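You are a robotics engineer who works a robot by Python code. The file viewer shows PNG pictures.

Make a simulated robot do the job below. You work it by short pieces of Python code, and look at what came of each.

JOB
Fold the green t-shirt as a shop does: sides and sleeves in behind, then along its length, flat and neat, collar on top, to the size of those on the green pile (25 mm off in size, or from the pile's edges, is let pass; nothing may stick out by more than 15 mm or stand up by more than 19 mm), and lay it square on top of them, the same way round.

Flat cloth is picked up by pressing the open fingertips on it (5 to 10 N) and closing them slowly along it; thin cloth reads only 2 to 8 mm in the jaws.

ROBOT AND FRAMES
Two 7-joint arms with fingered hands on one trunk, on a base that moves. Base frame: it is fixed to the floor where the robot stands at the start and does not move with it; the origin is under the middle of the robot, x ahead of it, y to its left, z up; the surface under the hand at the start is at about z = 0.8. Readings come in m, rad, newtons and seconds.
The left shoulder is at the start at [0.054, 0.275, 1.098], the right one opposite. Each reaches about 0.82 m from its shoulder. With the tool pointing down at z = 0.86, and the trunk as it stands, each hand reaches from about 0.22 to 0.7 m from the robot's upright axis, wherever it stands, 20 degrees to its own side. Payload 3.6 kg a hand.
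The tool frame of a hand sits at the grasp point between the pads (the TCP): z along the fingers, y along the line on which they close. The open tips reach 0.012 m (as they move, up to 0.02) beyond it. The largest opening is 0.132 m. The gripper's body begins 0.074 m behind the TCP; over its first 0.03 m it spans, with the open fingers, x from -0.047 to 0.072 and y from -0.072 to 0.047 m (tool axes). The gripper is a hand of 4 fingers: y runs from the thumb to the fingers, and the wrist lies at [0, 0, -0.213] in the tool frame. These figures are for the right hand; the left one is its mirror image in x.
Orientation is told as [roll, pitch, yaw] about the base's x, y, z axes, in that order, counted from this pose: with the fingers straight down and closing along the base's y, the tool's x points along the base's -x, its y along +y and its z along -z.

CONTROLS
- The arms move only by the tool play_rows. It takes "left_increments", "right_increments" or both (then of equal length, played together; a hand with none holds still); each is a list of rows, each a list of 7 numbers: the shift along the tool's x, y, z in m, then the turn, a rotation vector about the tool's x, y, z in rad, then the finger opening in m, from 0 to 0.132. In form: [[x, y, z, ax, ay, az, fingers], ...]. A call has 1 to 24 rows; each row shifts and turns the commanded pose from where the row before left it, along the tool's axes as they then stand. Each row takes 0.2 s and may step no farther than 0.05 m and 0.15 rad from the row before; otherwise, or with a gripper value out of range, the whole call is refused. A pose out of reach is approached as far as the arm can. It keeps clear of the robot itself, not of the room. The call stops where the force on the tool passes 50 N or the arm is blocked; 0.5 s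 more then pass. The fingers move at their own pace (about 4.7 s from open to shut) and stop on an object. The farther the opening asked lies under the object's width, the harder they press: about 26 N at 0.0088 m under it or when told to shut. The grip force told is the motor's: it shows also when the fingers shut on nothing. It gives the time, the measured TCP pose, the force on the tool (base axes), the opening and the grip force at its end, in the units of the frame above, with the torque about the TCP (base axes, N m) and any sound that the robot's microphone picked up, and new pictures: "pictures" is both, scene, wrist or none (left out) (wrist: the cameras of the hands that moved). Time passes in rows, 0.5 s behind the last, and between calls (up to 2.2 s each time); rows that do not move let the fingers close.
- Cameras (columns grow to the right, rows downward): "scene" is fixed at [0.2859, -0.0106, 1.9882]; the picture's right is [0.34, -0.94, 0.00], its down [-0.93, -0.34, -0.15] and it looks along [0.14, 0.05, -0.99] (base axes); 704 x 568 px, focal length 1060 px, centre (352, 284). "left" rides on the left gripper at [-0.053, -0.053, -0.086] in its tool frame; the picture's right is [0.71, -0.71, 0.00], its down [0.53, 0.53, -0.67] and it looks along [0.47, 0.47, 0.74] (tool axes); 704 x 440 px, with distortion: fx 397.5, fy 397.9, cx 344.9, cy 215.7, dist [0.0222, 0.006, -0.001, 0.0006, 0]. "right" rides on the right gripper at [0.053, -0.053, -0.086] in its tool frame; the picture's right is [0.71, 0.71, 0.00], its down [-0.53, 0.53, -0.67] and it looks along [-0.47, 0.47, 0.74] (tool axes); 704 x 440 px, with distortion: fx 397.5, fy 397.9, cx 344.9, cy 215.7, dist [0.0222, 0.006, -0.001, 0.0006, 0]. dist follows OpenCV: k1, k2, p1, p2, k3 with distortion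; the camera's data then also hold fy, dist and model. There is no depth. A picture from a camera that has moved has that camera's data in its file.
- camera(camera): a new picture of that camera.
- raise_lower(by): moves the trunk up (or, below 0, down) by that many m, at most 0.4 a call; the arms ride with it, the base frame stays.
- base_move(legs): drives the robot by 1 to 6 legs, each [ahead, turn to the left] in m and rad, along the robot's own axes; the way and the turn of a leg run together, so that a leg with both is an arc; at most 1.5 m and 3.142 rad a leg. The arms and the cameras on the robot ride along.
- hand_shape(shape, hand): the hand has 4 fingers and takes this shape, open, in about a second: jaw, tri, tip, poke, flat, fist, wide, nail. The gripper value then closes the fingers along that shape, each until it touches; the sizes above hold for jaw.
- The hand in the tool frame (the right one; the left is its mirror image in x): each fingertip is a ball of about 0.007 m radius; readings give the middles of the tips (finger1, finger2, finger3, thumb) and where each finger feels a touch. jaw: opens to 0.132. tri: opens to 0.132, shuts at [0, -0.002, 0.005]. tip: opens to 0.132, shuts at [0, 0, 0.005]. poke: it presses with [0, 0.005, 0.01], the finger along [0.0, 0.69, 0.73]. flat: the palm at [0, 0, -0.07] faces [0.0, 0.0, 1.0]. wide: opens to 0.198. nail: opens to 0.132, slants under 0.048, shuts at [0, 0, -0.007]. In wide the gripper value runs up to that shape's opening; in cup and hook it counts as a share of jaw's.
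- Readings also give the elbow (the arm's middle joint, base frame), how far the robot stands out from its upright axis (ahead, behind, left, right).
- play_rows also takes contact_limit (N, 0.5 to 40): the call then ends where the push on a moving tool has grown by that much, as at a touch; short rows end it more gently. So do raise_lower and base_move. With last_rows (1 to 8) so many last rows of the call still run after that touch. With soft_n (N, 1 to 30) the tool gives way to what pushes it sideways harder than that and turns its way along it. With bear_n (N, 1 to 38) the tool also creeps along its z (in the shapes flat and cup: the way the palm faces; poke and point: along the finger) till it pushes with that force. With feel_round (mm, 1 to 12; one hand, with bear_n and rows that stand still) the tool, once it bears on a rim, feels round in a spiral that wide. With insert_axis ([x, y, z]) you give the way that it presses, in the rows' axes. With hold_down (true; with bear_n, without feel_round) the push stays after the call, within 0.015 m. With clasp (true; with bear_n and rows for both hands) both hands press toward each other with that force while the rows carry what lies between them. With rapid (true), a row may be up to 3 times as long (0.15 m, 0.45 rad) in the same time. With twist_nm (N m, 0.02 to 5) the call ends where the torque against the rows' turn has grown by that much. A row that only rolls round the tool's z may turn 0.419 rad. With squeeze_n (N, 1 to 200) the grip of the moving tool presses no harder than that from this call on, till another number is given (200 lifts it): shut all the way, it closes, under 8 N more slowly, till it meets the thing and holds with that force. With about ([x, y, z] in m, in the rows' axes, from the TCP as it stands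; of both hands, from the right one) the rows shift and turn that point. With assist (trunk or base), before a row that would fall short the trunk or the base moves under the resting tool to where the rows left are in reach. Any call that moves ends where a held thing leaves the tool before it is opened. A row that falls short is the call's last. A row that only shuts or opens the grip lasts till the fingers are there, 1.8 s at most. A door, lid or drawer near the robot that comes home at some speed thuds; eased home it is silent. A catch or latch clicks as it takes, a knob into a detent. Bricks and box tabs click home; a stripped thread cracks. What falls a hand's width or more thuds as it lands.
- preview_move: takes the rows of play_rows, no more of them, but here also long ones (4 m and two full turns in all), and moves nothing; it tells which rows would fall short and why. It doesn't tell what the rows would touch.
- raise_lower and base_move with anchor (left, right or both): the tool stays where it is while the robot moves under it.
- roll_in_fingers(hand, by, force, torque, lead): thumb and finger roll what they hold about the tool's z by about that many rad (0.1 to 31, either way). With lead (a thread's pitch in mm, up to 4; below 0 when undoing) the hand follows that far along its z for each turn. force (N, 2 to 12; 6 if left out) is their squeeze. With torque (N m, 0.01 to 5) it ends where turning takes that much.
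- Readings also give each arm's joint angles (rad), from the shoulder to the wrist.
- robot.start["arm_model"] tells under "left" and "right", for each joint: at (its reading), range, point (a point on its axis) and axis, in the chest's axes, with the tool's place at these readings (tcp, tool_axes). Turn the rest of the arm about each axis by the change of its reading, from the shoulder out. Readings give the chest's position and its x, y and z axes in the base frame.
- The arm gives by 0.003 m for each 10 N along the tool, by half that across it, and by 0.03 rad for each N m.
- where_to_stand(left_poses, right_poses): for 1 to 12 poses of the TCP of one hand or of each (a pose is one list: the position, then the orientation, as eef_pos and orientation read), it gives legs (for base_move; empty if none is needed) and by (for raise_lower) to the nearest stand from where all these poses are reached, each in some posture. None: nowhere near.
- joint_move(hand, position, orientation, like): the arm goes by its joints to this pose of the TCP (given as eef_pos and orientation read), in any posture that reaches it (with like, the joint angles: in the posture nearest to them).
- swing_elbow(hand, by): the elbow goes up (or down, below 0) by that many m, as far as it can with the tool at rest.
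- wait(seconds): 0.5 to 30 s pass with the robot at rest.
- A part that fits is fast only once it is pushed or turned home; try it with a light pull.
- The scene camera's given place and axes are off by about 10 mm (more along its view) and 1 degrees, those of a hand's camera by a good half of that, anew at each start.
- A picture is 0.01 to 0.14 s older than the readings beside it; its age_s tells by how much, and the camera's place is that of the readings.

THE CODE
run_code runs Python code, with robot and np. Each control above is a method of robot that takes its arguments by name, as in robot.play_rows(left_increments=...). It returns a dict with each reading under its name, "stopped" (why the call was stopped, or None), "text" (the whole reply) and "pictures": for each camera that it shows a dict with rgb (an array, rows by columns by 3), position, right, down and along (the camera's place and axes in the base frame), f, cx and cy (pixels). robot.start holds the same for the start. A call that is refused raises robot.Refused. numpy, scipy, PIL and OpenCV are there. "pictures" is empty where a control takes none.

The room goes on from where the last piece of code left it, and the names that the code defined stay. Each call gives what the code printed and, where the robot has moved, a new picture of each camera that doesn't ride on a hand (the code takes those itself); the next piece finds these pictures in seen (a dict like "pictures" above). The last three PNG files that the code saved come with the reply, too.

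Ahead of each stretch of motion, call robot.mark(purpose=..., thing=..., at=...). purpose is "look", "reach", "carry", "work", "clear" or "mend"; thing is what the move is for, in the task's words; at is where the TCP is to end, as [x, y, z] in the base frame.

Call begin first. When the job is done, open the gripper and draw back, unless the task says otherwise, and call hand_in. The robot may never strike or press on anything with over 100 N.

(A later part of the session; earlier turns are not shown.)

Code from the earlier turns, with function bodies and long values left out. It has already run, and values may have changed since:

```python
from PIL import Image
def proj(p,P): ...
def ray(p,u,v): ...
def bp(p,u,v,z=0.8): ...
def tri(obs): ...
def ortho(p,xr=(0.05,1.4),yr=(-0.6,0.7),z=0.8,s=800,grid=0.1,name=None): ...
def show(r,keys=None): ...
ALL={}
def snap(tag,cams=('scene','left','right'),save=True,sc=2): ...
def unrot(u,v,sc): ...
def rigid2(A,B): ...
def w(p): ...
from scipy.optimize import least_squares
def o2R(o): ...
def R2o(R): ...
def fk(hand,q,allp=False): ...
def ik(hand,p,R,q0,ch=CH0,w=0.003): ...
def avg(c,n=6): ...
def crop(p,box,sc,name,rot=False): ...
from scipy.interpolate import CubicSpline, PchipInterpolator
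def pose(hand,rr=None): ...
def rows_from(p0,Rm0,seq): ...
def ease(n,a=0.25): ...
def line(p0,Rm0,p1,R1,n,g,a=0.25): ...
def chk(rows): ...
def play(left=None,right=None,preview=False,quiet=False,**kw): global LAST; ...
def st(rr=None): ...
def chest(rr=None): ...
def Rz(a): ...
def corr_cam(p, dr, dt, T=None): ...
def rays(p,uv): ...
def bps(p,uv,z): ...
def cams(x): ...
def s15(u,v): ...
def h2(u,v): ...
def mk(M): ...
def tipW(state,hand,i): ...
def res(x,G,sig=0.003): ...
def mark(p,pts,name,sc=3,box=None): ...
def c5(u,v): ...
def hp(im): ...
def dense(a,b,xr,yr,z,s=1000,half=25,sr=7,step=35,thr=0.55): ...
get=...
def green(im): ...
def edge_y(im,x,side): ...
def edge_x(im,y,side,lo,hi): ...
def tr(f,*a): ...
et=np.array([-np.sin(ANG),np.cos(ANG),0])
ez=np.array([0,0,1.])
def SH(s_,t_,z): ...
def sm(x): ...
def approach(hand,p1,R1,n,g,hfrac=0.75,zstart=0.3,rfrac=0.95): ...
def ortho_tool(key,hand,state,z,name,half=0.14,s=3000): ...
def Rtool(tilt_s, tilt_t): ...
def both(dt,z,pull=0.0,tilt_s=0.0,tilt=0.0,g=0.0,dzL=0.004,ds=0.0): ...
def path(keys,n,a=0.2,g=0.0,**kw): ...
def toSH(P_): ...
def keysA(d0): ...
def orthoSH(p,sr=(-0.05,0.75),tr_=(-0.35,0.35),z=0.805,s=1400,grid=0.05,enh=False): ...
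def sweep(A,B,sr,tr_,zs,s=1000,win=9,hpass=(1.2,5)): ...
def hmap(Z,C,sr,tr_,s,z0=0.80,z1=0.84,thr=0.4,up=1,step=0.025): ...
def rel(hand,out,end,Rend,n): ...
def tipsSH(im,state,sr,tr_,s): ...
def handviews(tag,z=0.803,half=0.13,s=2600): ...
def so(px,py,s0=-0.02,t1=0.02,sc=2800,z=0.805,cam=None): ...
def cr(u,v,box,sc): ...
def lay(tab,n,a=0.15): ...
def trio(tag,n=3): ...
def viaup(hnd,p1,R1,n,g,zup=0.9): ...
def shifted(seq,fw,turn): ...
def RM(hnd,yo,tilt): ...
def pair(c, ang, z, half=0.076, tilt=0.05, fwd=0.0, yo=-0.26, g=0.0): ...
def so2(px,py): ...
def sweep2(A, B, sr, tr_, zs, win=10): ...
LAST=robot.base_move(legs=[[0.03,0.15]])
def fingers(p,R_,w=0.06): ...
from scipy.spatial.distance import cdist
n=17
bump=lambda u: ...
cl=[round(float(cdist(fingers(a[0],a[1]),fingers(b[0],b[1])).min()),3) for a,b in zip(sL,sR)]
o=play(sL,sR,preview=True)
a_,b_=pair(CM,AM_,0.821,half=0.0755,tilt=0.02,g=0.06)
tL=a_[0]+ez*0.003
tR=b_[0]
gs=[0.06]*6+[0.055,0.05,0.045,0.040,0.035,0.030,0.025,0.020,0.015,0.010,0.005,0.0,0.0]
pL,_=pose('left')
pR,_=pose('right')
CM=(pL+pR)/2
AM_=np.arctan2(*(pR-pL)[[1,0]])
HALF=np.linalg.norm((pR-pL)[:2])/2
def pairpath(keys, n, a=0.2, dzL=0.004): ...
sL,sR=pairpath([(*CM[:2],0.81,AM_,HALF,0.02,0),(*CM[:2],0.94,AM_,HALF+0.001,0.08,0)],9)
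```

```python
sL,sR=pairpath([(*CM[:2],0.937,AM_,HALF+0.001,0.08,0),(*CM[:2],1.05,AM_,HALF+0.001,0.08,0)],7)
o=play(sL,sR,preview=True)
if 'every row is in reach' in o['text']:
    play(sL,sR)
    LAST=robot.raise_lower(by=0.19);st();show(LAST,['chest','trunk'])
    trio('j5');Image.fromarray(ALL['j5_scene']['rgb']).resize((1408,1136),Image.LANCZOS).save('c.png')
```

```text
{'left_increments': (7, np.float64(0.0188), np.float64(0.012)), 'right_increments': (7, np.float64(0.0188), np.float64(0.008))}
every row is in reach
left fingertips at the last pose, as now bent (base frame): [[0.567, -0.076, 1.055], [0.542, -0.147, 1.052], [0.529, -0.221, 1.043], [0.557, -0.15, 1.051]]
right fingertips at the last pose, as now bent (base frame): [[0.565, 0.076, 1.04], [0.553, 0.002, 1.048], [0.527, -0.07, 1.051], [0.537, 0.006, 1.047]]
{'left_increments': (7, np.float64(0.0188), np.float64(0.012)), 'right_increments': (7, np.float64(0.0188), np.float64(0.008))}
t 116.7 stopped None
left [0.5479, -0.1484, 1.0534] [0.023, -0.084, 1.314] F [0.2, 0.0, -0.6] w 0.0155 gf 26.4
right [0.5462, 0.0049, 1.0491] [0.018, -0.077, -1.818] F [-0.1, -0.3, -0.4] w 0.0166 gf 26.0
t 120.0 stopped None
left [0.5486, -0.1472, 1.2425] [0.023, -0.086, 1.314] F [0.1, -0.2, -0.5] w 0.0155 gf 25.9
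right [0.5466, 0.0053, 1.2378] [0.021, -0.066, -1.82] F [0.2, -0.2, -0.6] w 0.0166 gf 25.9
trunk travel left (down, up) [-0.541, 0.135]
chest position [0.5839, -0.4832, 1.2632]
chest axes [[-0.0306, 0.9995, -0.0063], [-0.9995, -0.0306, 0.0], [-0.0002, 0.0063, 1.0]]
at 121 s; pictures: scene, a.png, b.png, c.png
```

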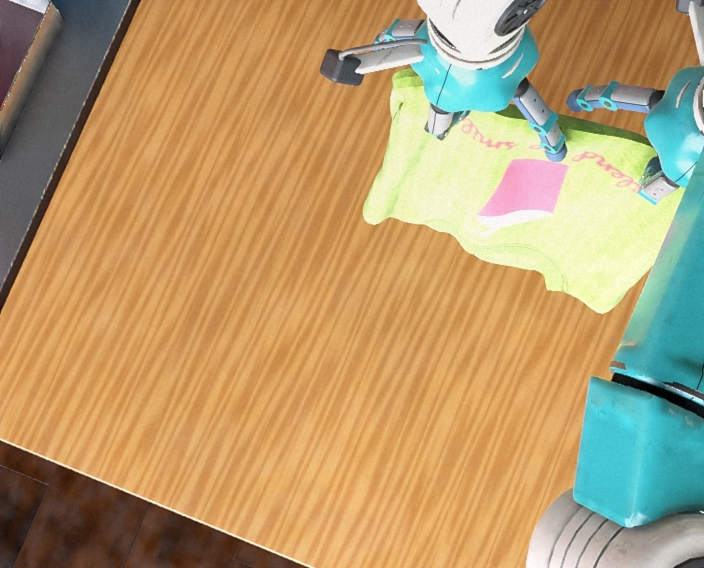

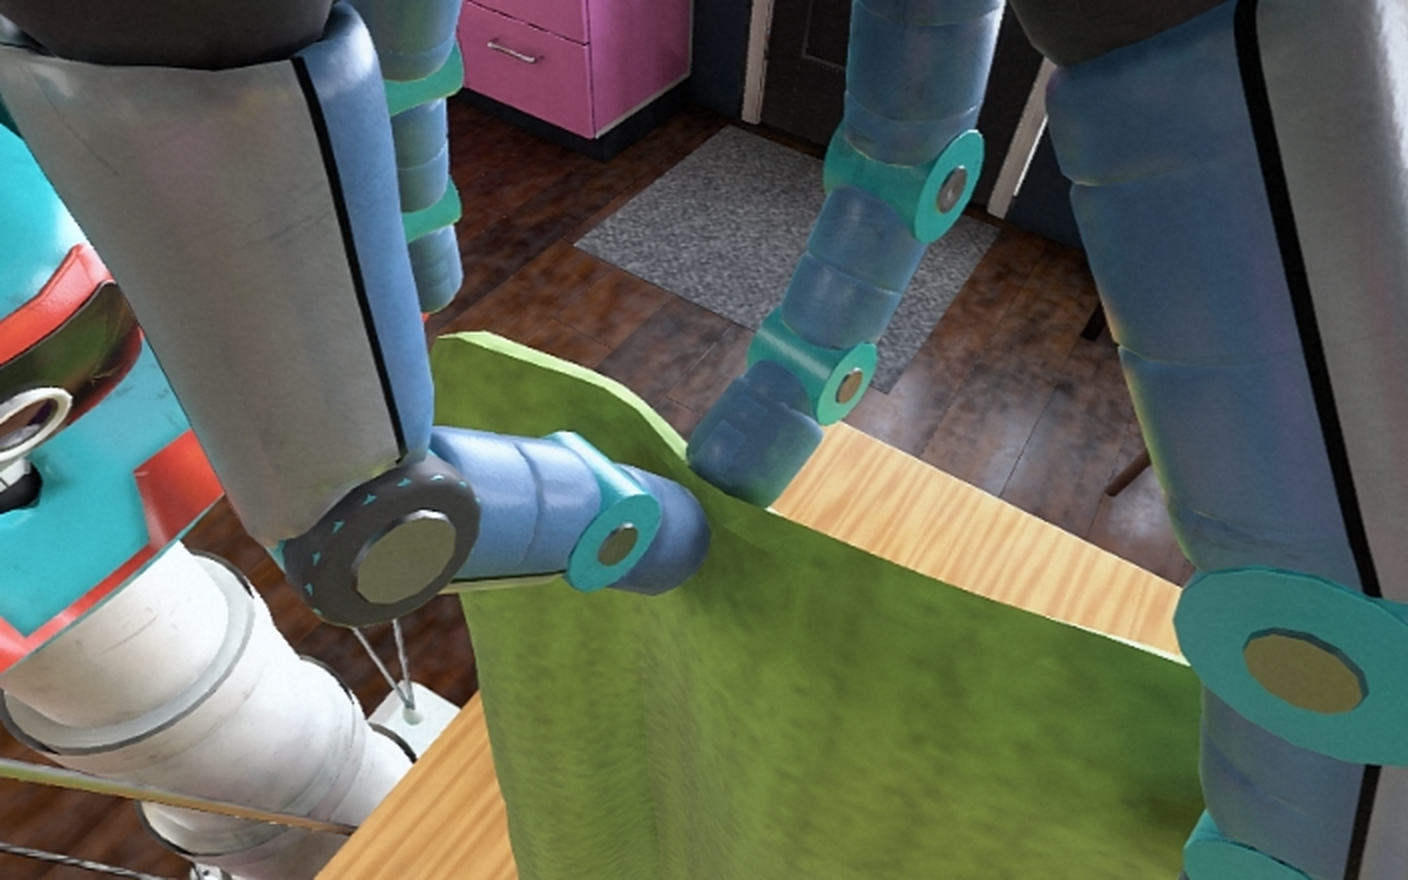

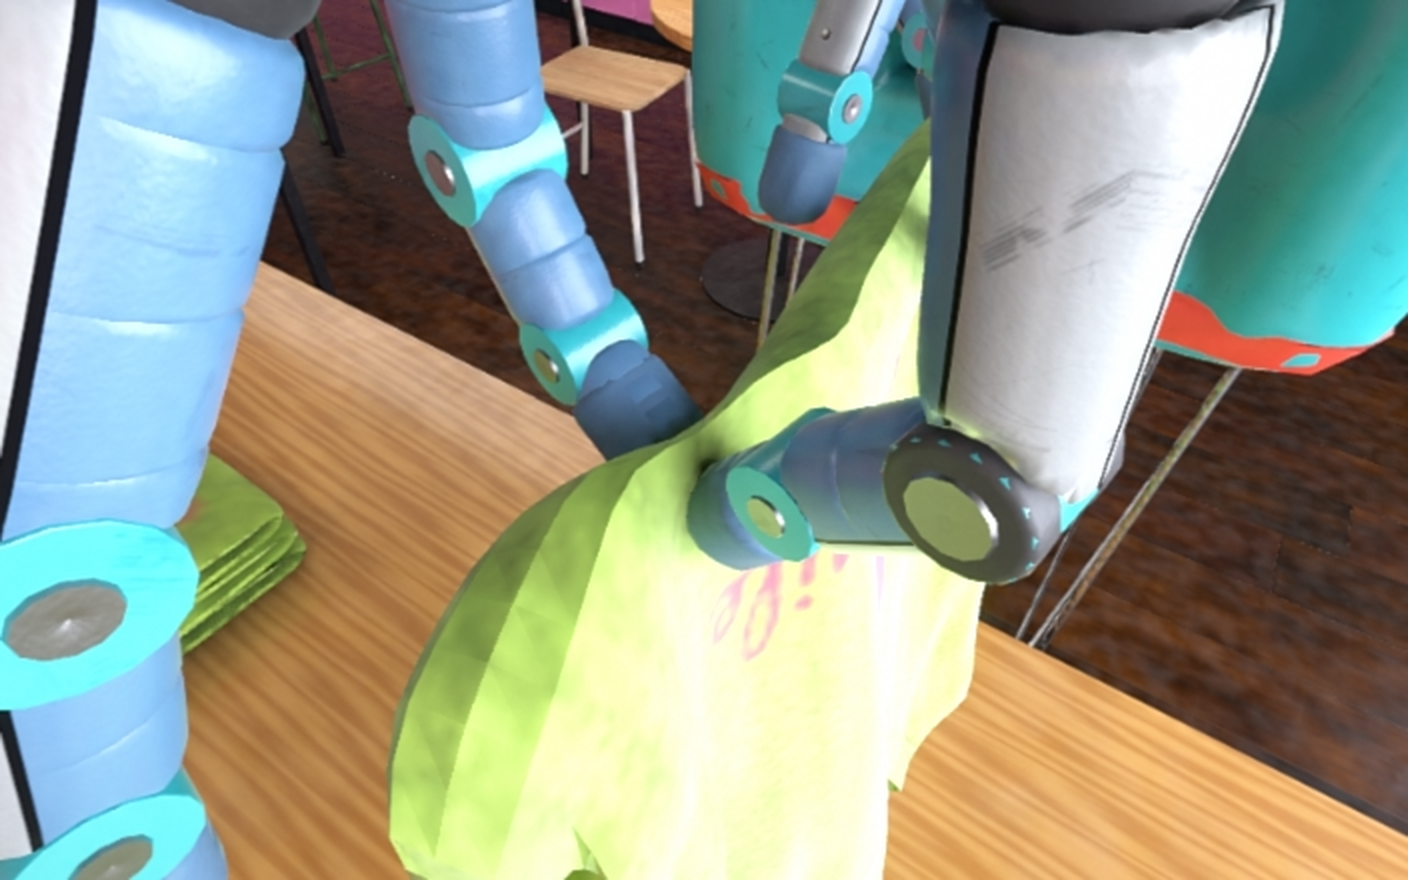

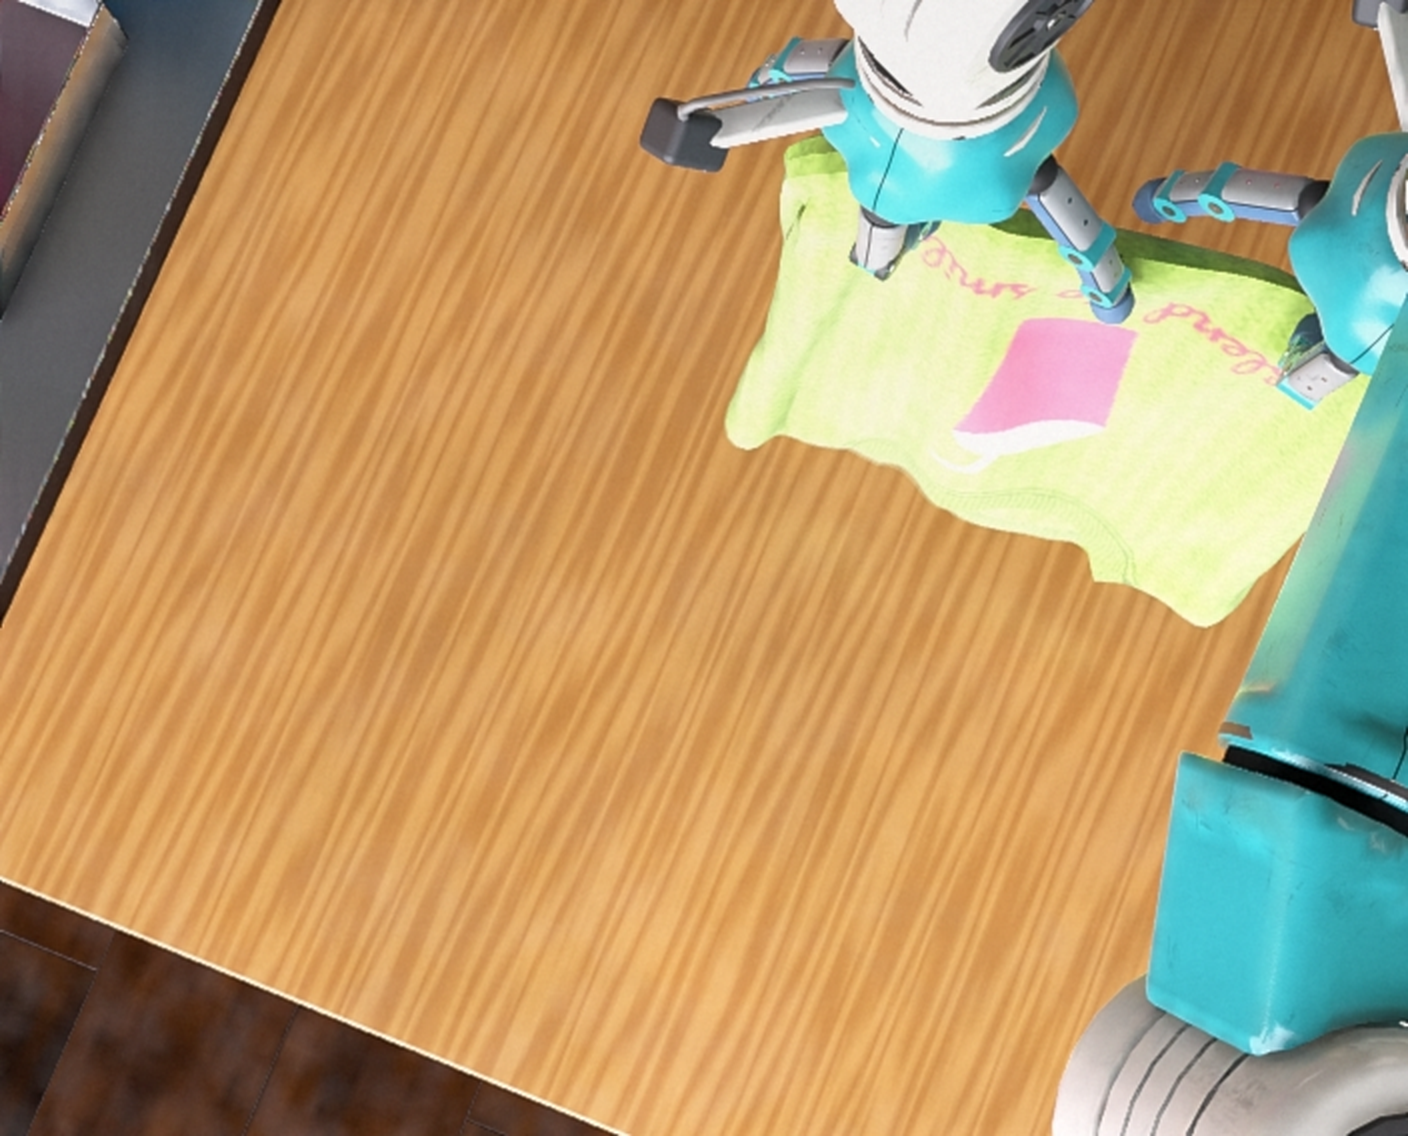

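```python
bx,by,bh=LAST['robot x, y, heading'];hd=np.array([np.cos(bh),np.sin(bh)])
c1=np.array([bx,by])+0.42*hd
HC=0.0762
sL,sR=pairpath([(0.5476,-0.071,1.238,AM_,HC,0.08,0),(*c1,1.255,bh-np.pi/2,HC,0.08,0)],17)
o=play(sL,sR,preview=True)
def simlegs(p,legs,d=0.0,f=0.0):
    x,y,h_=p;out=[]
    for L_,T in legs:
        for i in range(20):
            h2_=h_+T/20;hm=(h_+h2_)/2
            x+=L_/20*np.cos(hm)+d*(np.cos(h_)-np.cos(h2_))+f*abs(T)/20*np.cos(hm);y+=L_/20*np.sin(hm)+d*(np.sin(h_)-np.sin(h2_))+f*abs(T)/20*np.sin(hm);h_=h2_
        out.append(np.round([x,y,h_],3))
    return out
for legs in([[-0.36,-0.9],[0.12,-0.6],[0.22,0],[0.26,1.0]],[[-0.33,-0.7],[0.1,-0.75],[0.17,0],[0.25,1.0]]):
    print(simlegs((bx,by,bh),legs),'\n',simlegs((bx,by,bh),legs,0.029,0.044))
if 'every row is in reach' in o['text']:
    robot.mark(purpose='carry',thing='folded green t-shirt, to the green pile',at=[1.18,0.22,1.2])
    play(sL,sR);trio('j6');Image.fromarray(ALL['j6_scene']['rgb']).resize((1408,1136),Image.LANCZOS).save('c.png');print(LAST['left_joint angles'],LAST['right_joint angles'])
```

```text
{'left_increments': (17, np.float64(0.0084), np.float64(0.106)), 'right_increments': (17, np.float64(0.0098), np.float64(0.106))}
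every row is in reach
left fingertips at the last pose, as now bent (base frame): [[0.569, -0.084, 1.261], [0.497, -0.061, 1.259], [0.422, -0.05, 1.249], [0.494, -0.076, 1.257]]
right fingertips at the last pose, as now bent (base frame): [[0.72, -0.079, 1.247], [0.646, -0.069, 1.256], [0.574, -0.045, 1.259], [0.65, -0.053, 1.254]]
[array([ 0.446, -0.801,  0.704]), array([ 0.554, -0.755,  0.104]), array([ 0.773, -0.732,  0.104]), array([ 0.978, -0.59 ,  1.104])] 
 [array([ 0.438, -0.756,  0.704]), array([ 0.564, -0.683,  0.104]), array([ 0.783, -0.661,  0.104]), array([ 1.038, -0.518,  1.104])]
[array([ 0.486, -0.79 ,  0.904]), array([ 0.57 , -0.741,  0.154]), array([ 0.738, -0.715,  0.154]), array([ 0.928, -0.569,  1.154])] 
 [array([ 0.476, -0.755,  0.904]), array([ 0.578, -0.671,  0.154]), array([ 0.746, -0.645,  0.154]), array([ 0.986, -0.496,  1.154])]
{'left_increments': (17, np.float64(0.0084), np.float64(0.106)), 'right_increments': (17, np.float64(0.0098), np.float64(0.106))}
t 125.4 stopped None
left [0.496, -0.0665, 1.2591] [0.019, -0.075, -0.224] F [0.3, -0.2, -0.7] w 0.0149 gf 26.4
right [0.6482, -0.062, 1.2562] [0.025, -0.08, 2.909] F [-0.4, 0.0, -0.3] w 0.016 gf 26.0
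[1.782, 0.719, -1.08, 1.595, -1.23, 1.763, -2.063] [1.955, 0.794, -1.354, 1.611, -1.068, 1.573, 1.511]
at 127 s; pictures: scene, a.png, b.png, c.png
```

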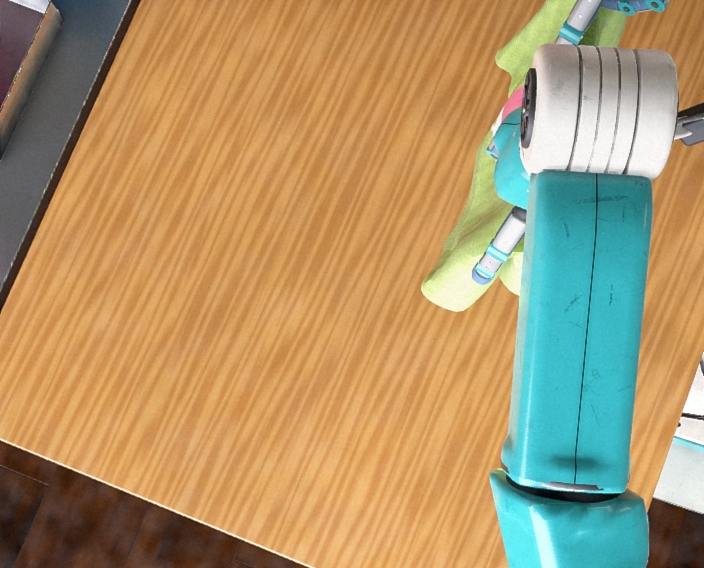

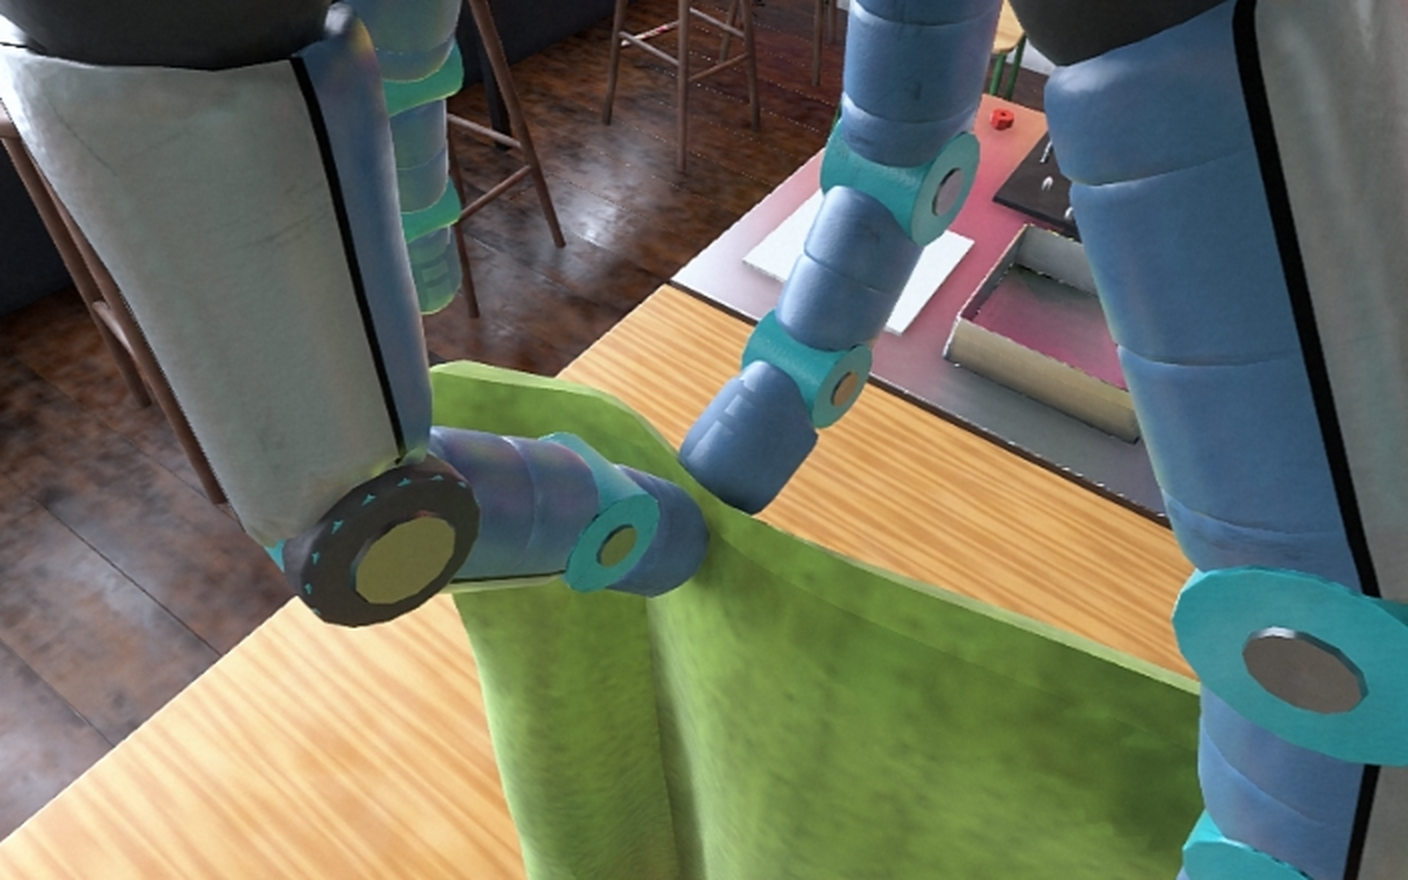

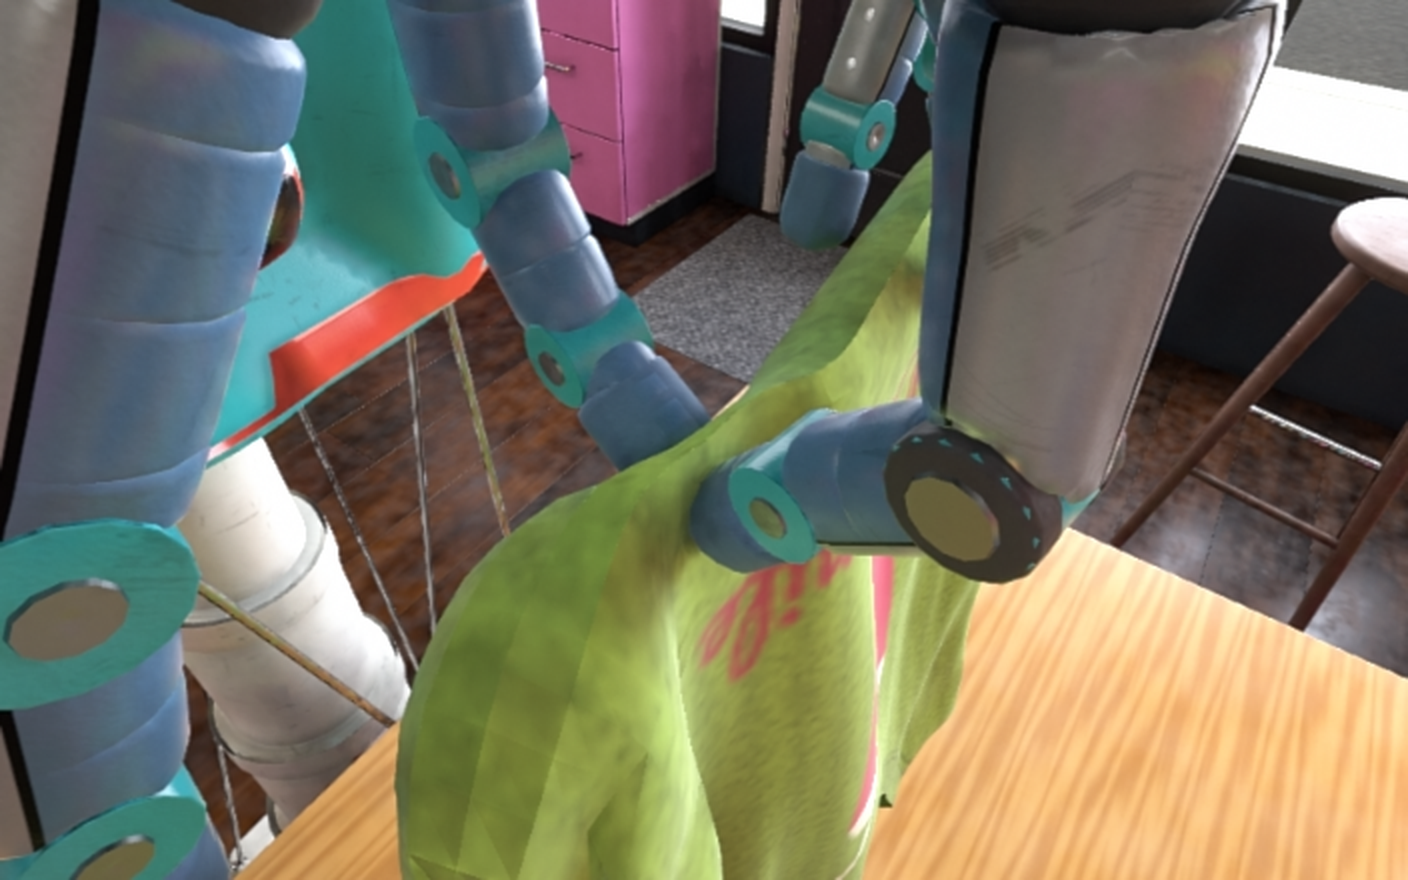

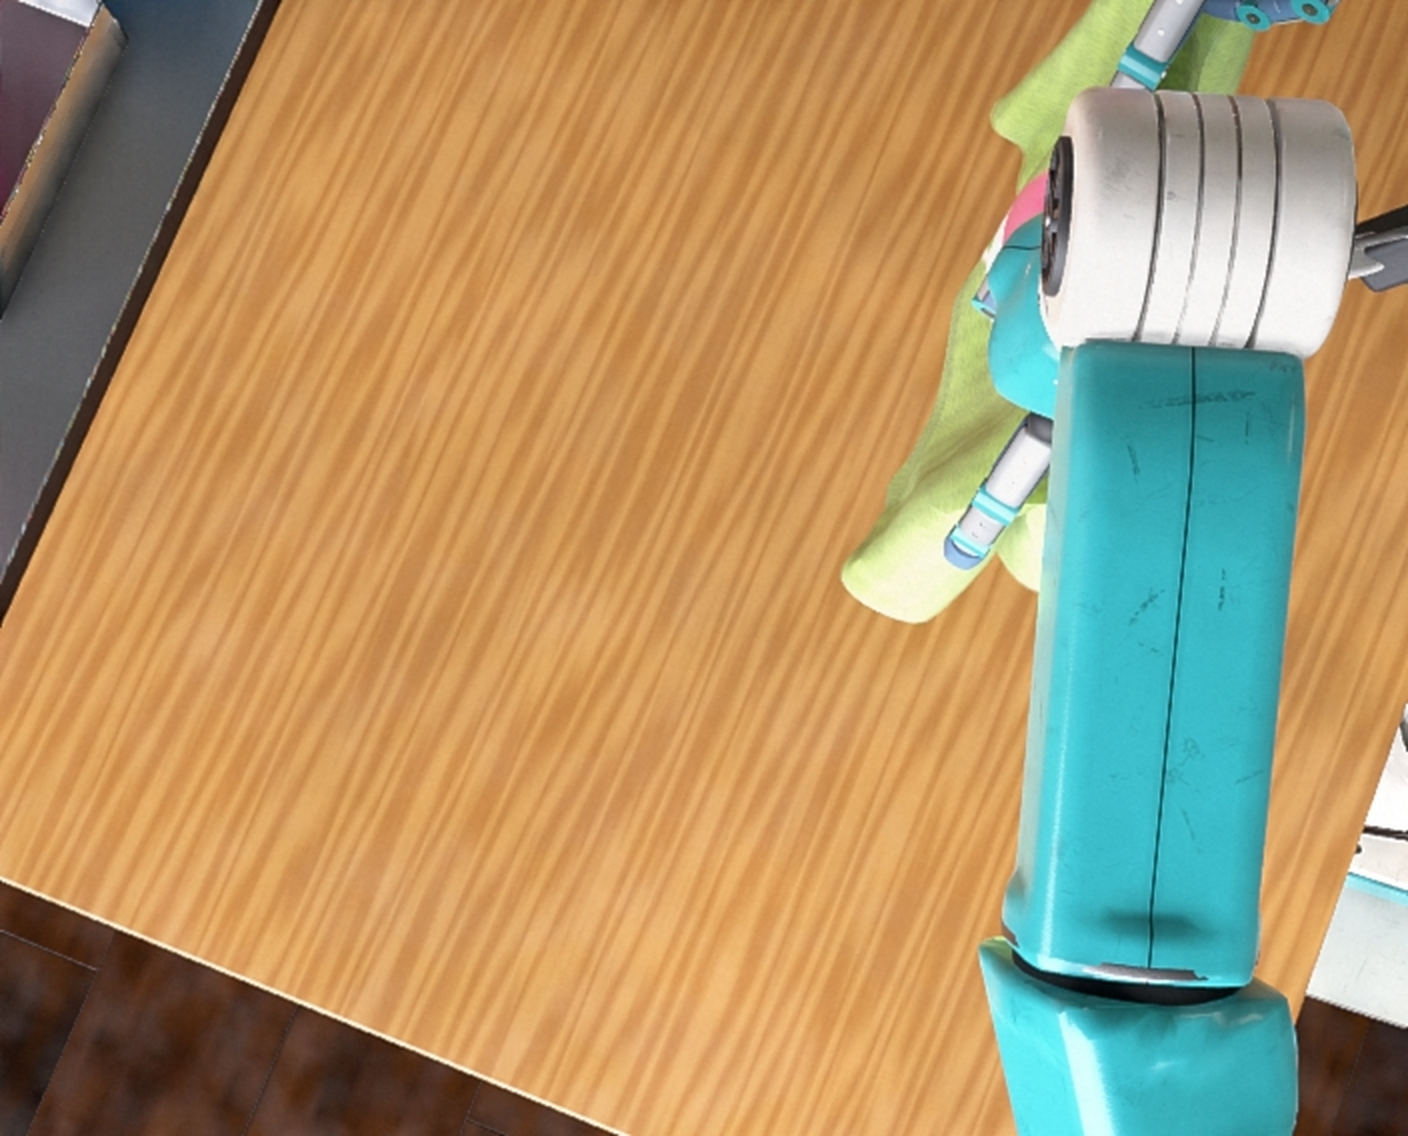

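```python
robot.mark(purpose='carry',thing='folded green t-shirt, to the green pile',at=[1.2,-0.17,1.255])
LAST=robot.base_move(legs=[[-0.34,-0.8],[0.11,-0.68],[0.19,0],[0.25,1.02]]);st();show(LAST,['robot x'])
for c,nm in(('left','a.png'),('right','b.png')):
    ALL['j7_'+c]=robot.camera(camera=c)['pictures'][c]
ALL['j7_state']=LAST
for c,nm in(('left','a.png'),('right','b.png')): Image.fromarray(ALL['j7_'+c]['rgb'][::-1,::-1]).resize((1408,880),Image.LANCZOS).save(nm)
```

```text
t 135.3 stopped None
left [1.0737, -0.1717, 1.2593] [0.018, -0.082, -0.696] F [0.3, -0.2, -0.8] w 0.0147 gf 26.1
right [1.2119, -0.2373, 1.2561] [0.026, -0.08, 2.438] F [-0.4, -0.3, -0.3] w 0.0158 gf 25.7
robot x, y, heading [0.9623, -0.589, 1.124]
at 137 s; pictures: scene, a.png, b.png
```

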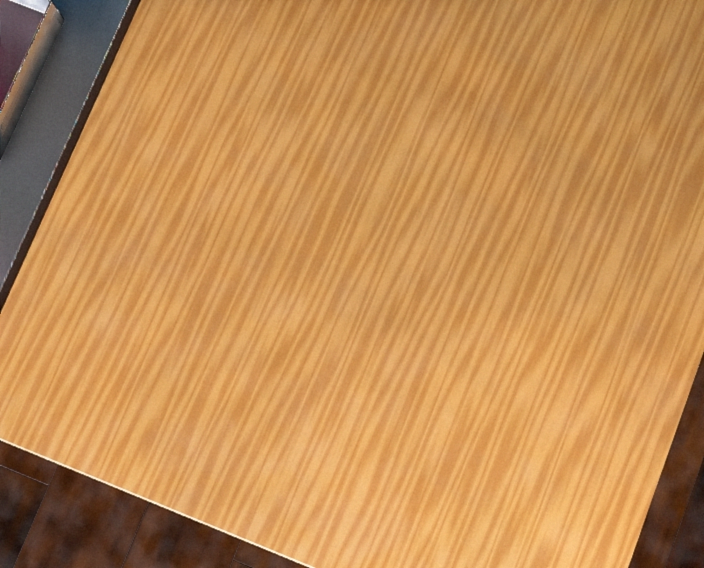

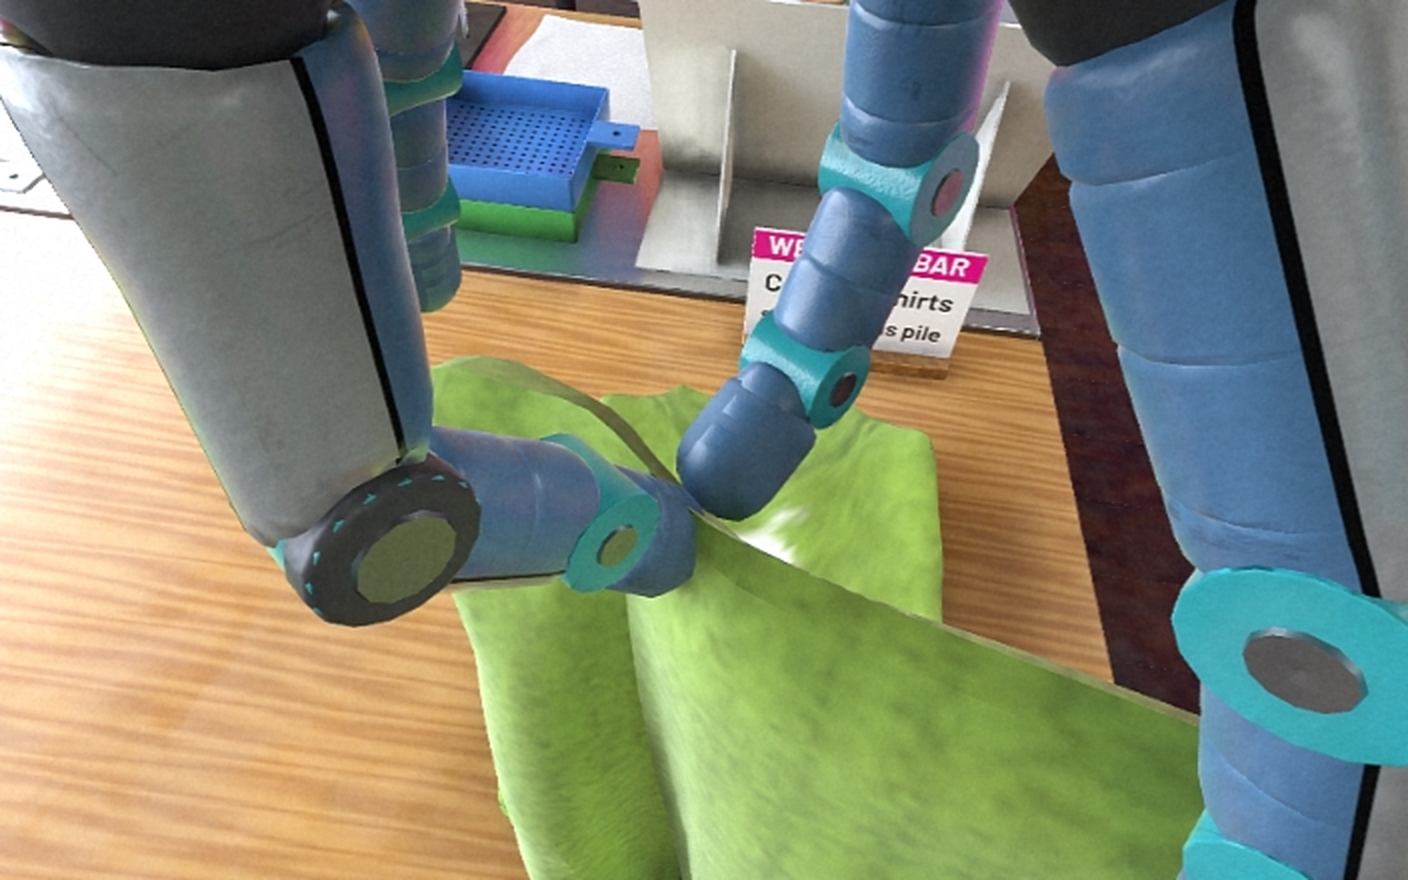

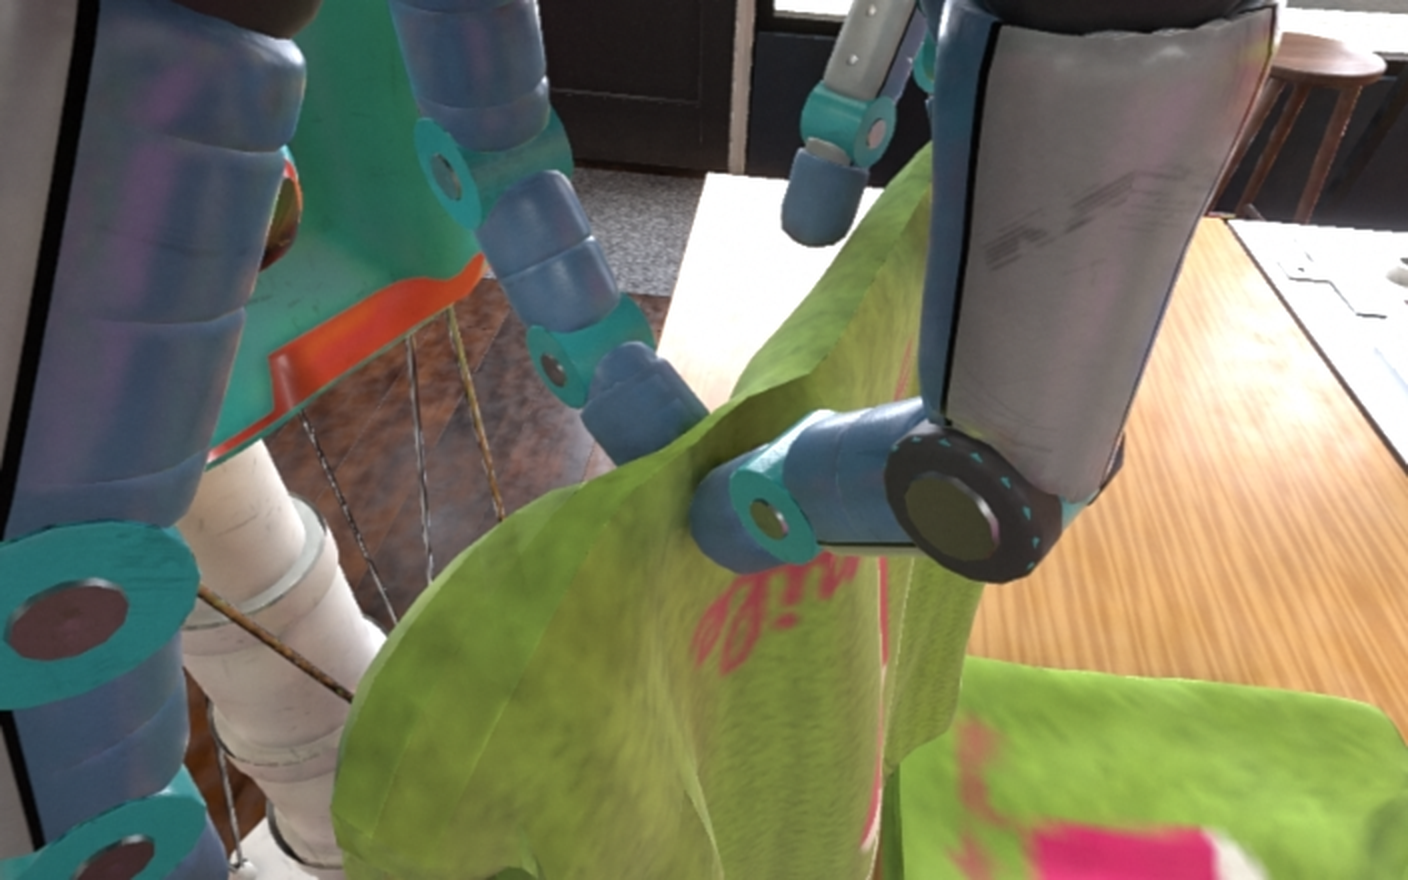

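```python
K1=get('k1_right');K2=get('k2_right');Lg=get('j7_left');Rg=get('j7_right')
signTL=tri([(K1,*unrot(852,82,2)),(K2,*unrot(676,73,2))])[0];print('signTL',signTL)
def onplane(p,u,v,z): return bp(p,*unrot(u,v,2),z)
signTR=onplane(K2,949,72,signTL[2]);baseR=onplane(K2,918,245,0.8)
ZP=0.843
pts=[(signTL,Lg,(755,227)),(signTR,Lg,(989,255)),(baseR,Lg,(946,377)),(onplane(K2,616,267,ZP),Lg,(683,385)),(onplane(K2,909,280,ZP),Lg,(928,435)),
     (onplane(K2,668,593,0.851),Rg,(1030,828)),(onplane(K2,651,434,0.851),Rg,(1203,828)),(onplane(K2,519,282,ZP),Rg,(1380,710))]
def tcam(p,T): return corr_cam(p,np.zeros(3),np.zeros(3),T)
def f(T): return np.concatenate([proj(tcam(c,T),P_)-unrot(*uv,2) for P_,c,uv in pts])
s_=least_squares(f,[0,0,0],loss='soft_l1');T7=s_.x;print(T7,f(T7).reshape(-1,2).round(1))
b=Rz(T7[0])@np.array([0.9623,-0.589,0])+[T7[1],T7[2],0];print('robot in W',b,1.124+T7[0])
Lc=tcam(Lg,T7);Rc=tcam(Rg,T7)
print('table corners',onplane(Lc,1042,340,0.8).round(3),onplane(Lc,1113,680,0.8).round(3),onplane(Rc,707,173,0.8).round(3),onplane(Rc,660,350,0.8).round(3),signTR.round(3),baseR.round(3))
crop(ALL['j7_left'],(200,160,480,350),5,'a.png',True)
crop(ALL['j6_left'],(200,160,480,350),5,'b.png',True)
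crop(ALL['j5_left'],(200,160,480,350),5,'c.png',True)
```

```text
signTL [1.088239   0.34934475 0.93292911]
[-0.01712226 -0.00264155  0.02162062] [[ 0.4 -1.7]
 [ 0.6 -0.4]
 [ 1.  -2.7]
 [-0.9 -3.4]
 [-1.5  0.4]
 [ 0.5 -0.5]
 [-1.5  0.6]
 [-2.5  2.9]]
robot in W [ 0.94943288 -0.58376899  0.        ] 1.1068777388000226
table corners [1.397 0.395 0.8  ] [1.378 0.028 0.8  ] [ 0.111 -0.312  0.8  ] [ 0.569 -0.329  0.8  ] [1.29  0.344 0.933] [1.288 0.32  0.8  ]
at 137 s; pictures: a.png, b.png, c.png
```

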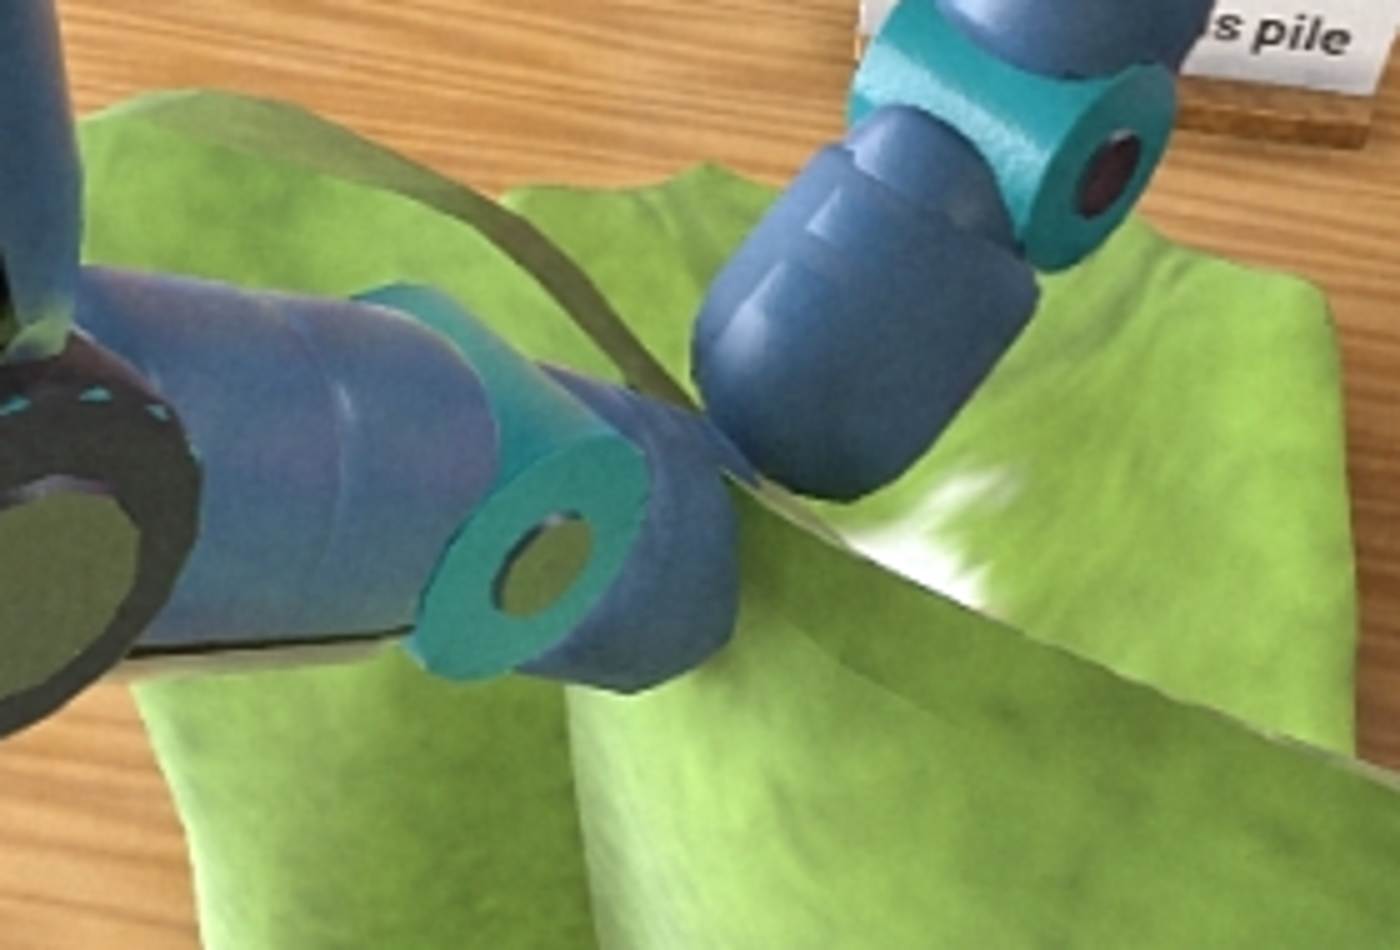

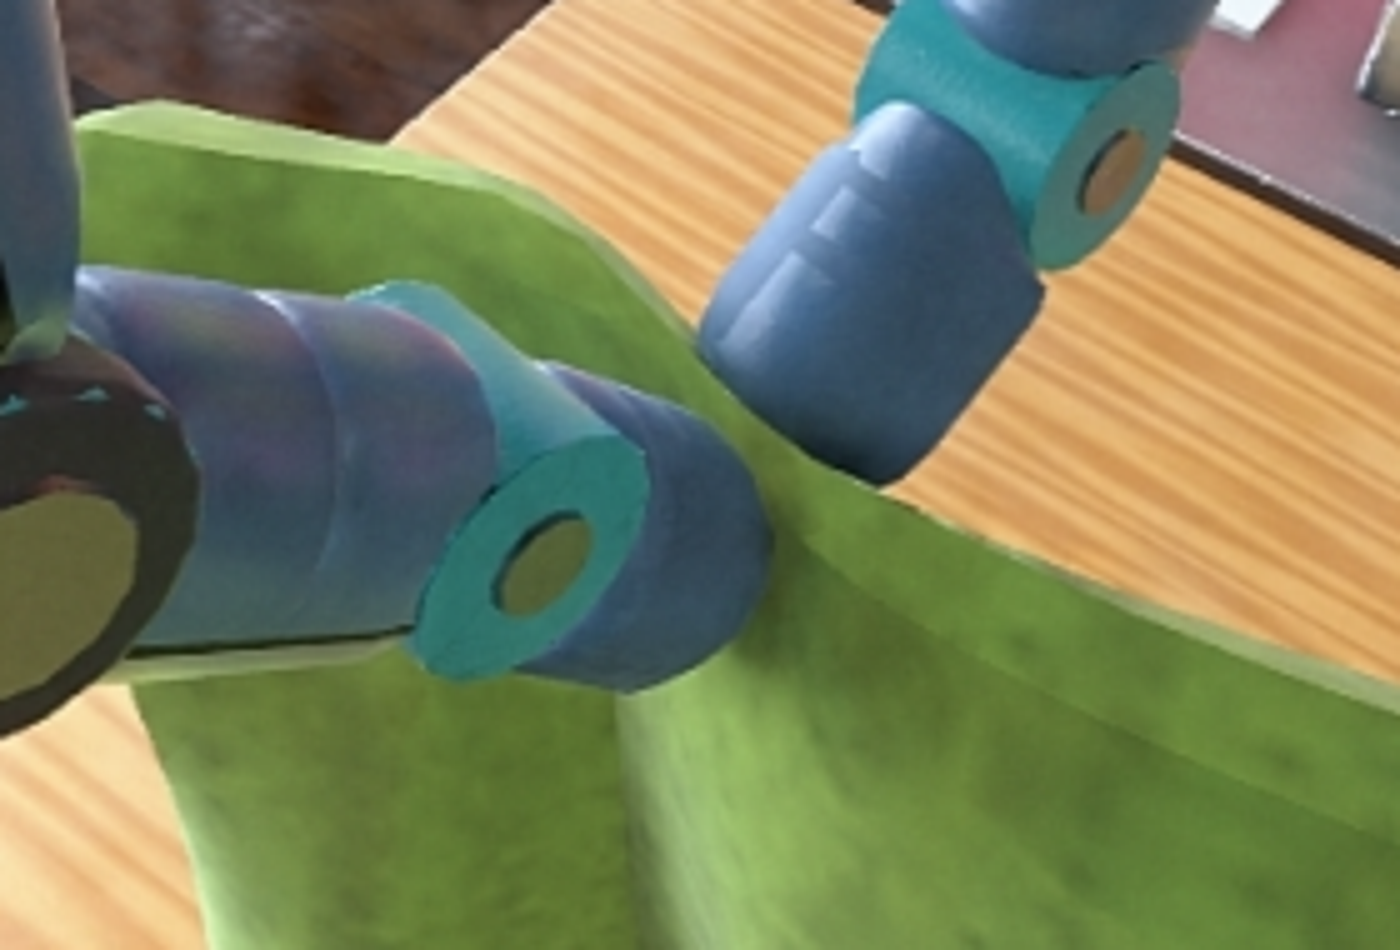

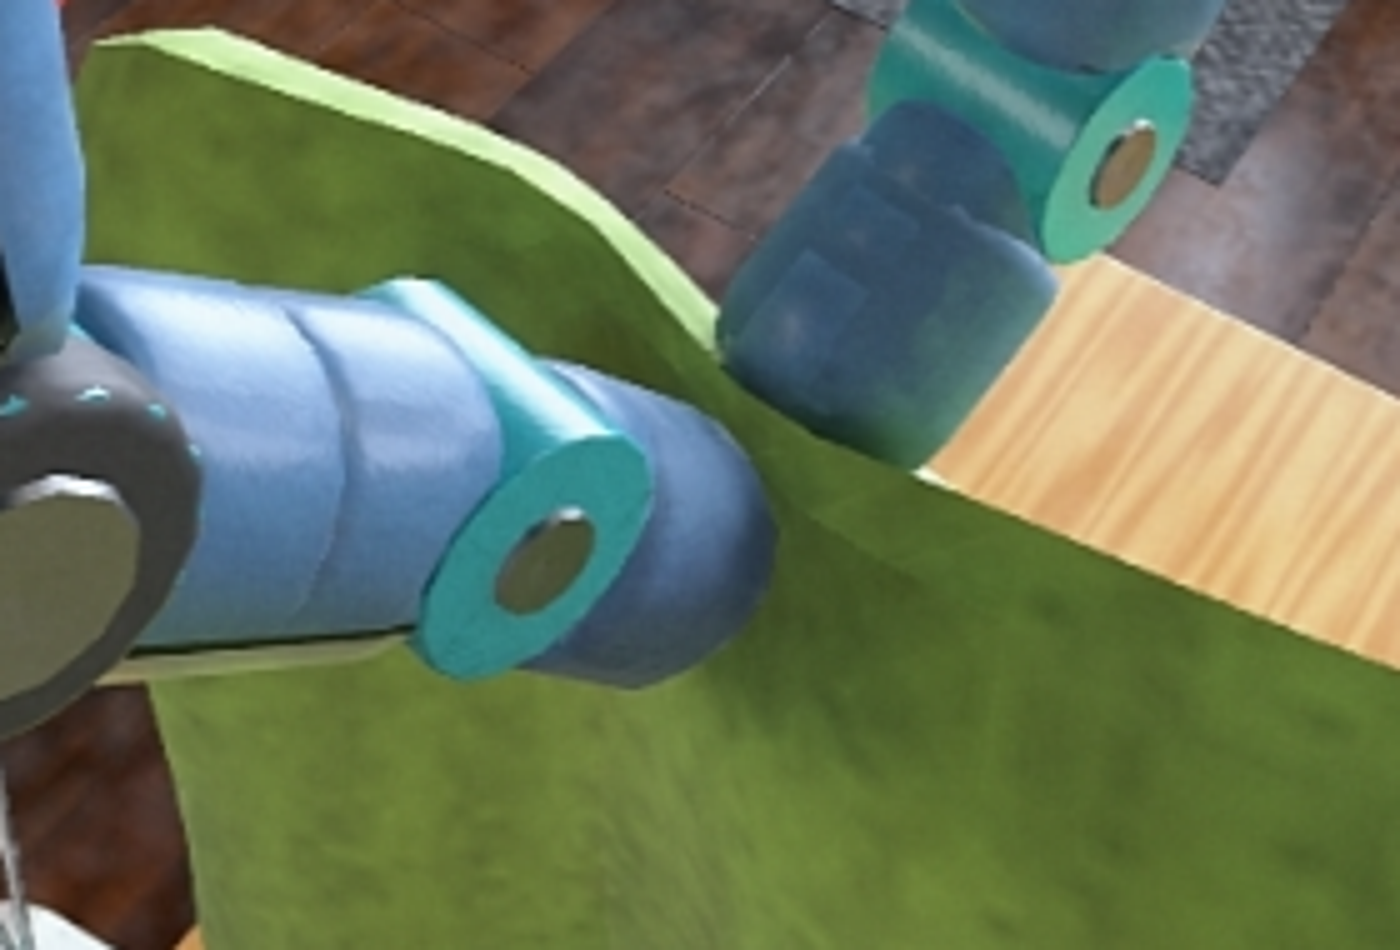

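```python
import inspect
for c in ('left','right'):
    im=Image.fromarray(ALL['j7_'+c]['rgb']).rotate(180)
    im.resize((im.width*2,im.height*2),Image.LANCZOS).save(f'v_{c}.png')
im=Image.fromarray(ALL['j6_scene']['rgb']);im.resize((im.width*2,im.height*2),Image.LANCZOS).save('v_scene.png')
print(LAST['text'])
```

```text
time: 135.3
left_eef_pos: [1.0737, -0.1717, 1.2593]
left_orientation: [0.018, -0.082, -0.696]
left_wrist_force: [0.3, -0.2, -0.8]
left_torque: [0.02, 0.04, 0.0]
left_grip_width: 0.0147
left_grip_force: 26.1
left_shape: tip
left_fingertips: [[-0.0745, 0.0003, 0.0044], [0.0001, 0.004, 0.0001], [0.0764, 0.0, 0.0052], [0.0002, -0.0087, 0.0017]]
left_joint angles: [1.777, 0.723, -1.075, 1.597, -1.229, 1.761, -2.065]
left_elbow: [0.7831, -0.138, 1.3869]
right_eef_pos: [1.2119, -0.2373, 1.2561]
right_orientation: [0.026, -0.08, 2.438]
right_wrist_force: [-0.4, -0.3, -0.3]
right_torque: [0.07, -0.05, 0.0]
right_grip_width: 0.0158
right_grip_force: 25.7
right_shape: tip
right_fingertips: [[0.0743, 0.0003, 0.0035], [-0.0002, 0.0049, 0.0003], [-0.076, 0.0, 0.0043], [-0.0001, -0.0089, 0.0028]]
right_joint angles: [1.953, 0.792, -1.353, 1.609, -1.068, 1.574, 1.508]
right_elbow: [1.4161, -0.462, 1.4332]
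trunk travel left (down, up): [-0.54, 0.136]
robot x, y, heading: [0.9623, -0.589, 1.124]
stands out: [0.48, 0.26, 0.42, 0.42]
chest position: [0.9623, -0.5832, 1.2628]
chest axes: [[0.4289, 0.9033, -0.0058], [-0.9033, 0.429, -0.0003], [0.0022, 0.0054, 1.0]]
at 137 s; pictures: v_left.png, v_right.png, v_scene.png
```

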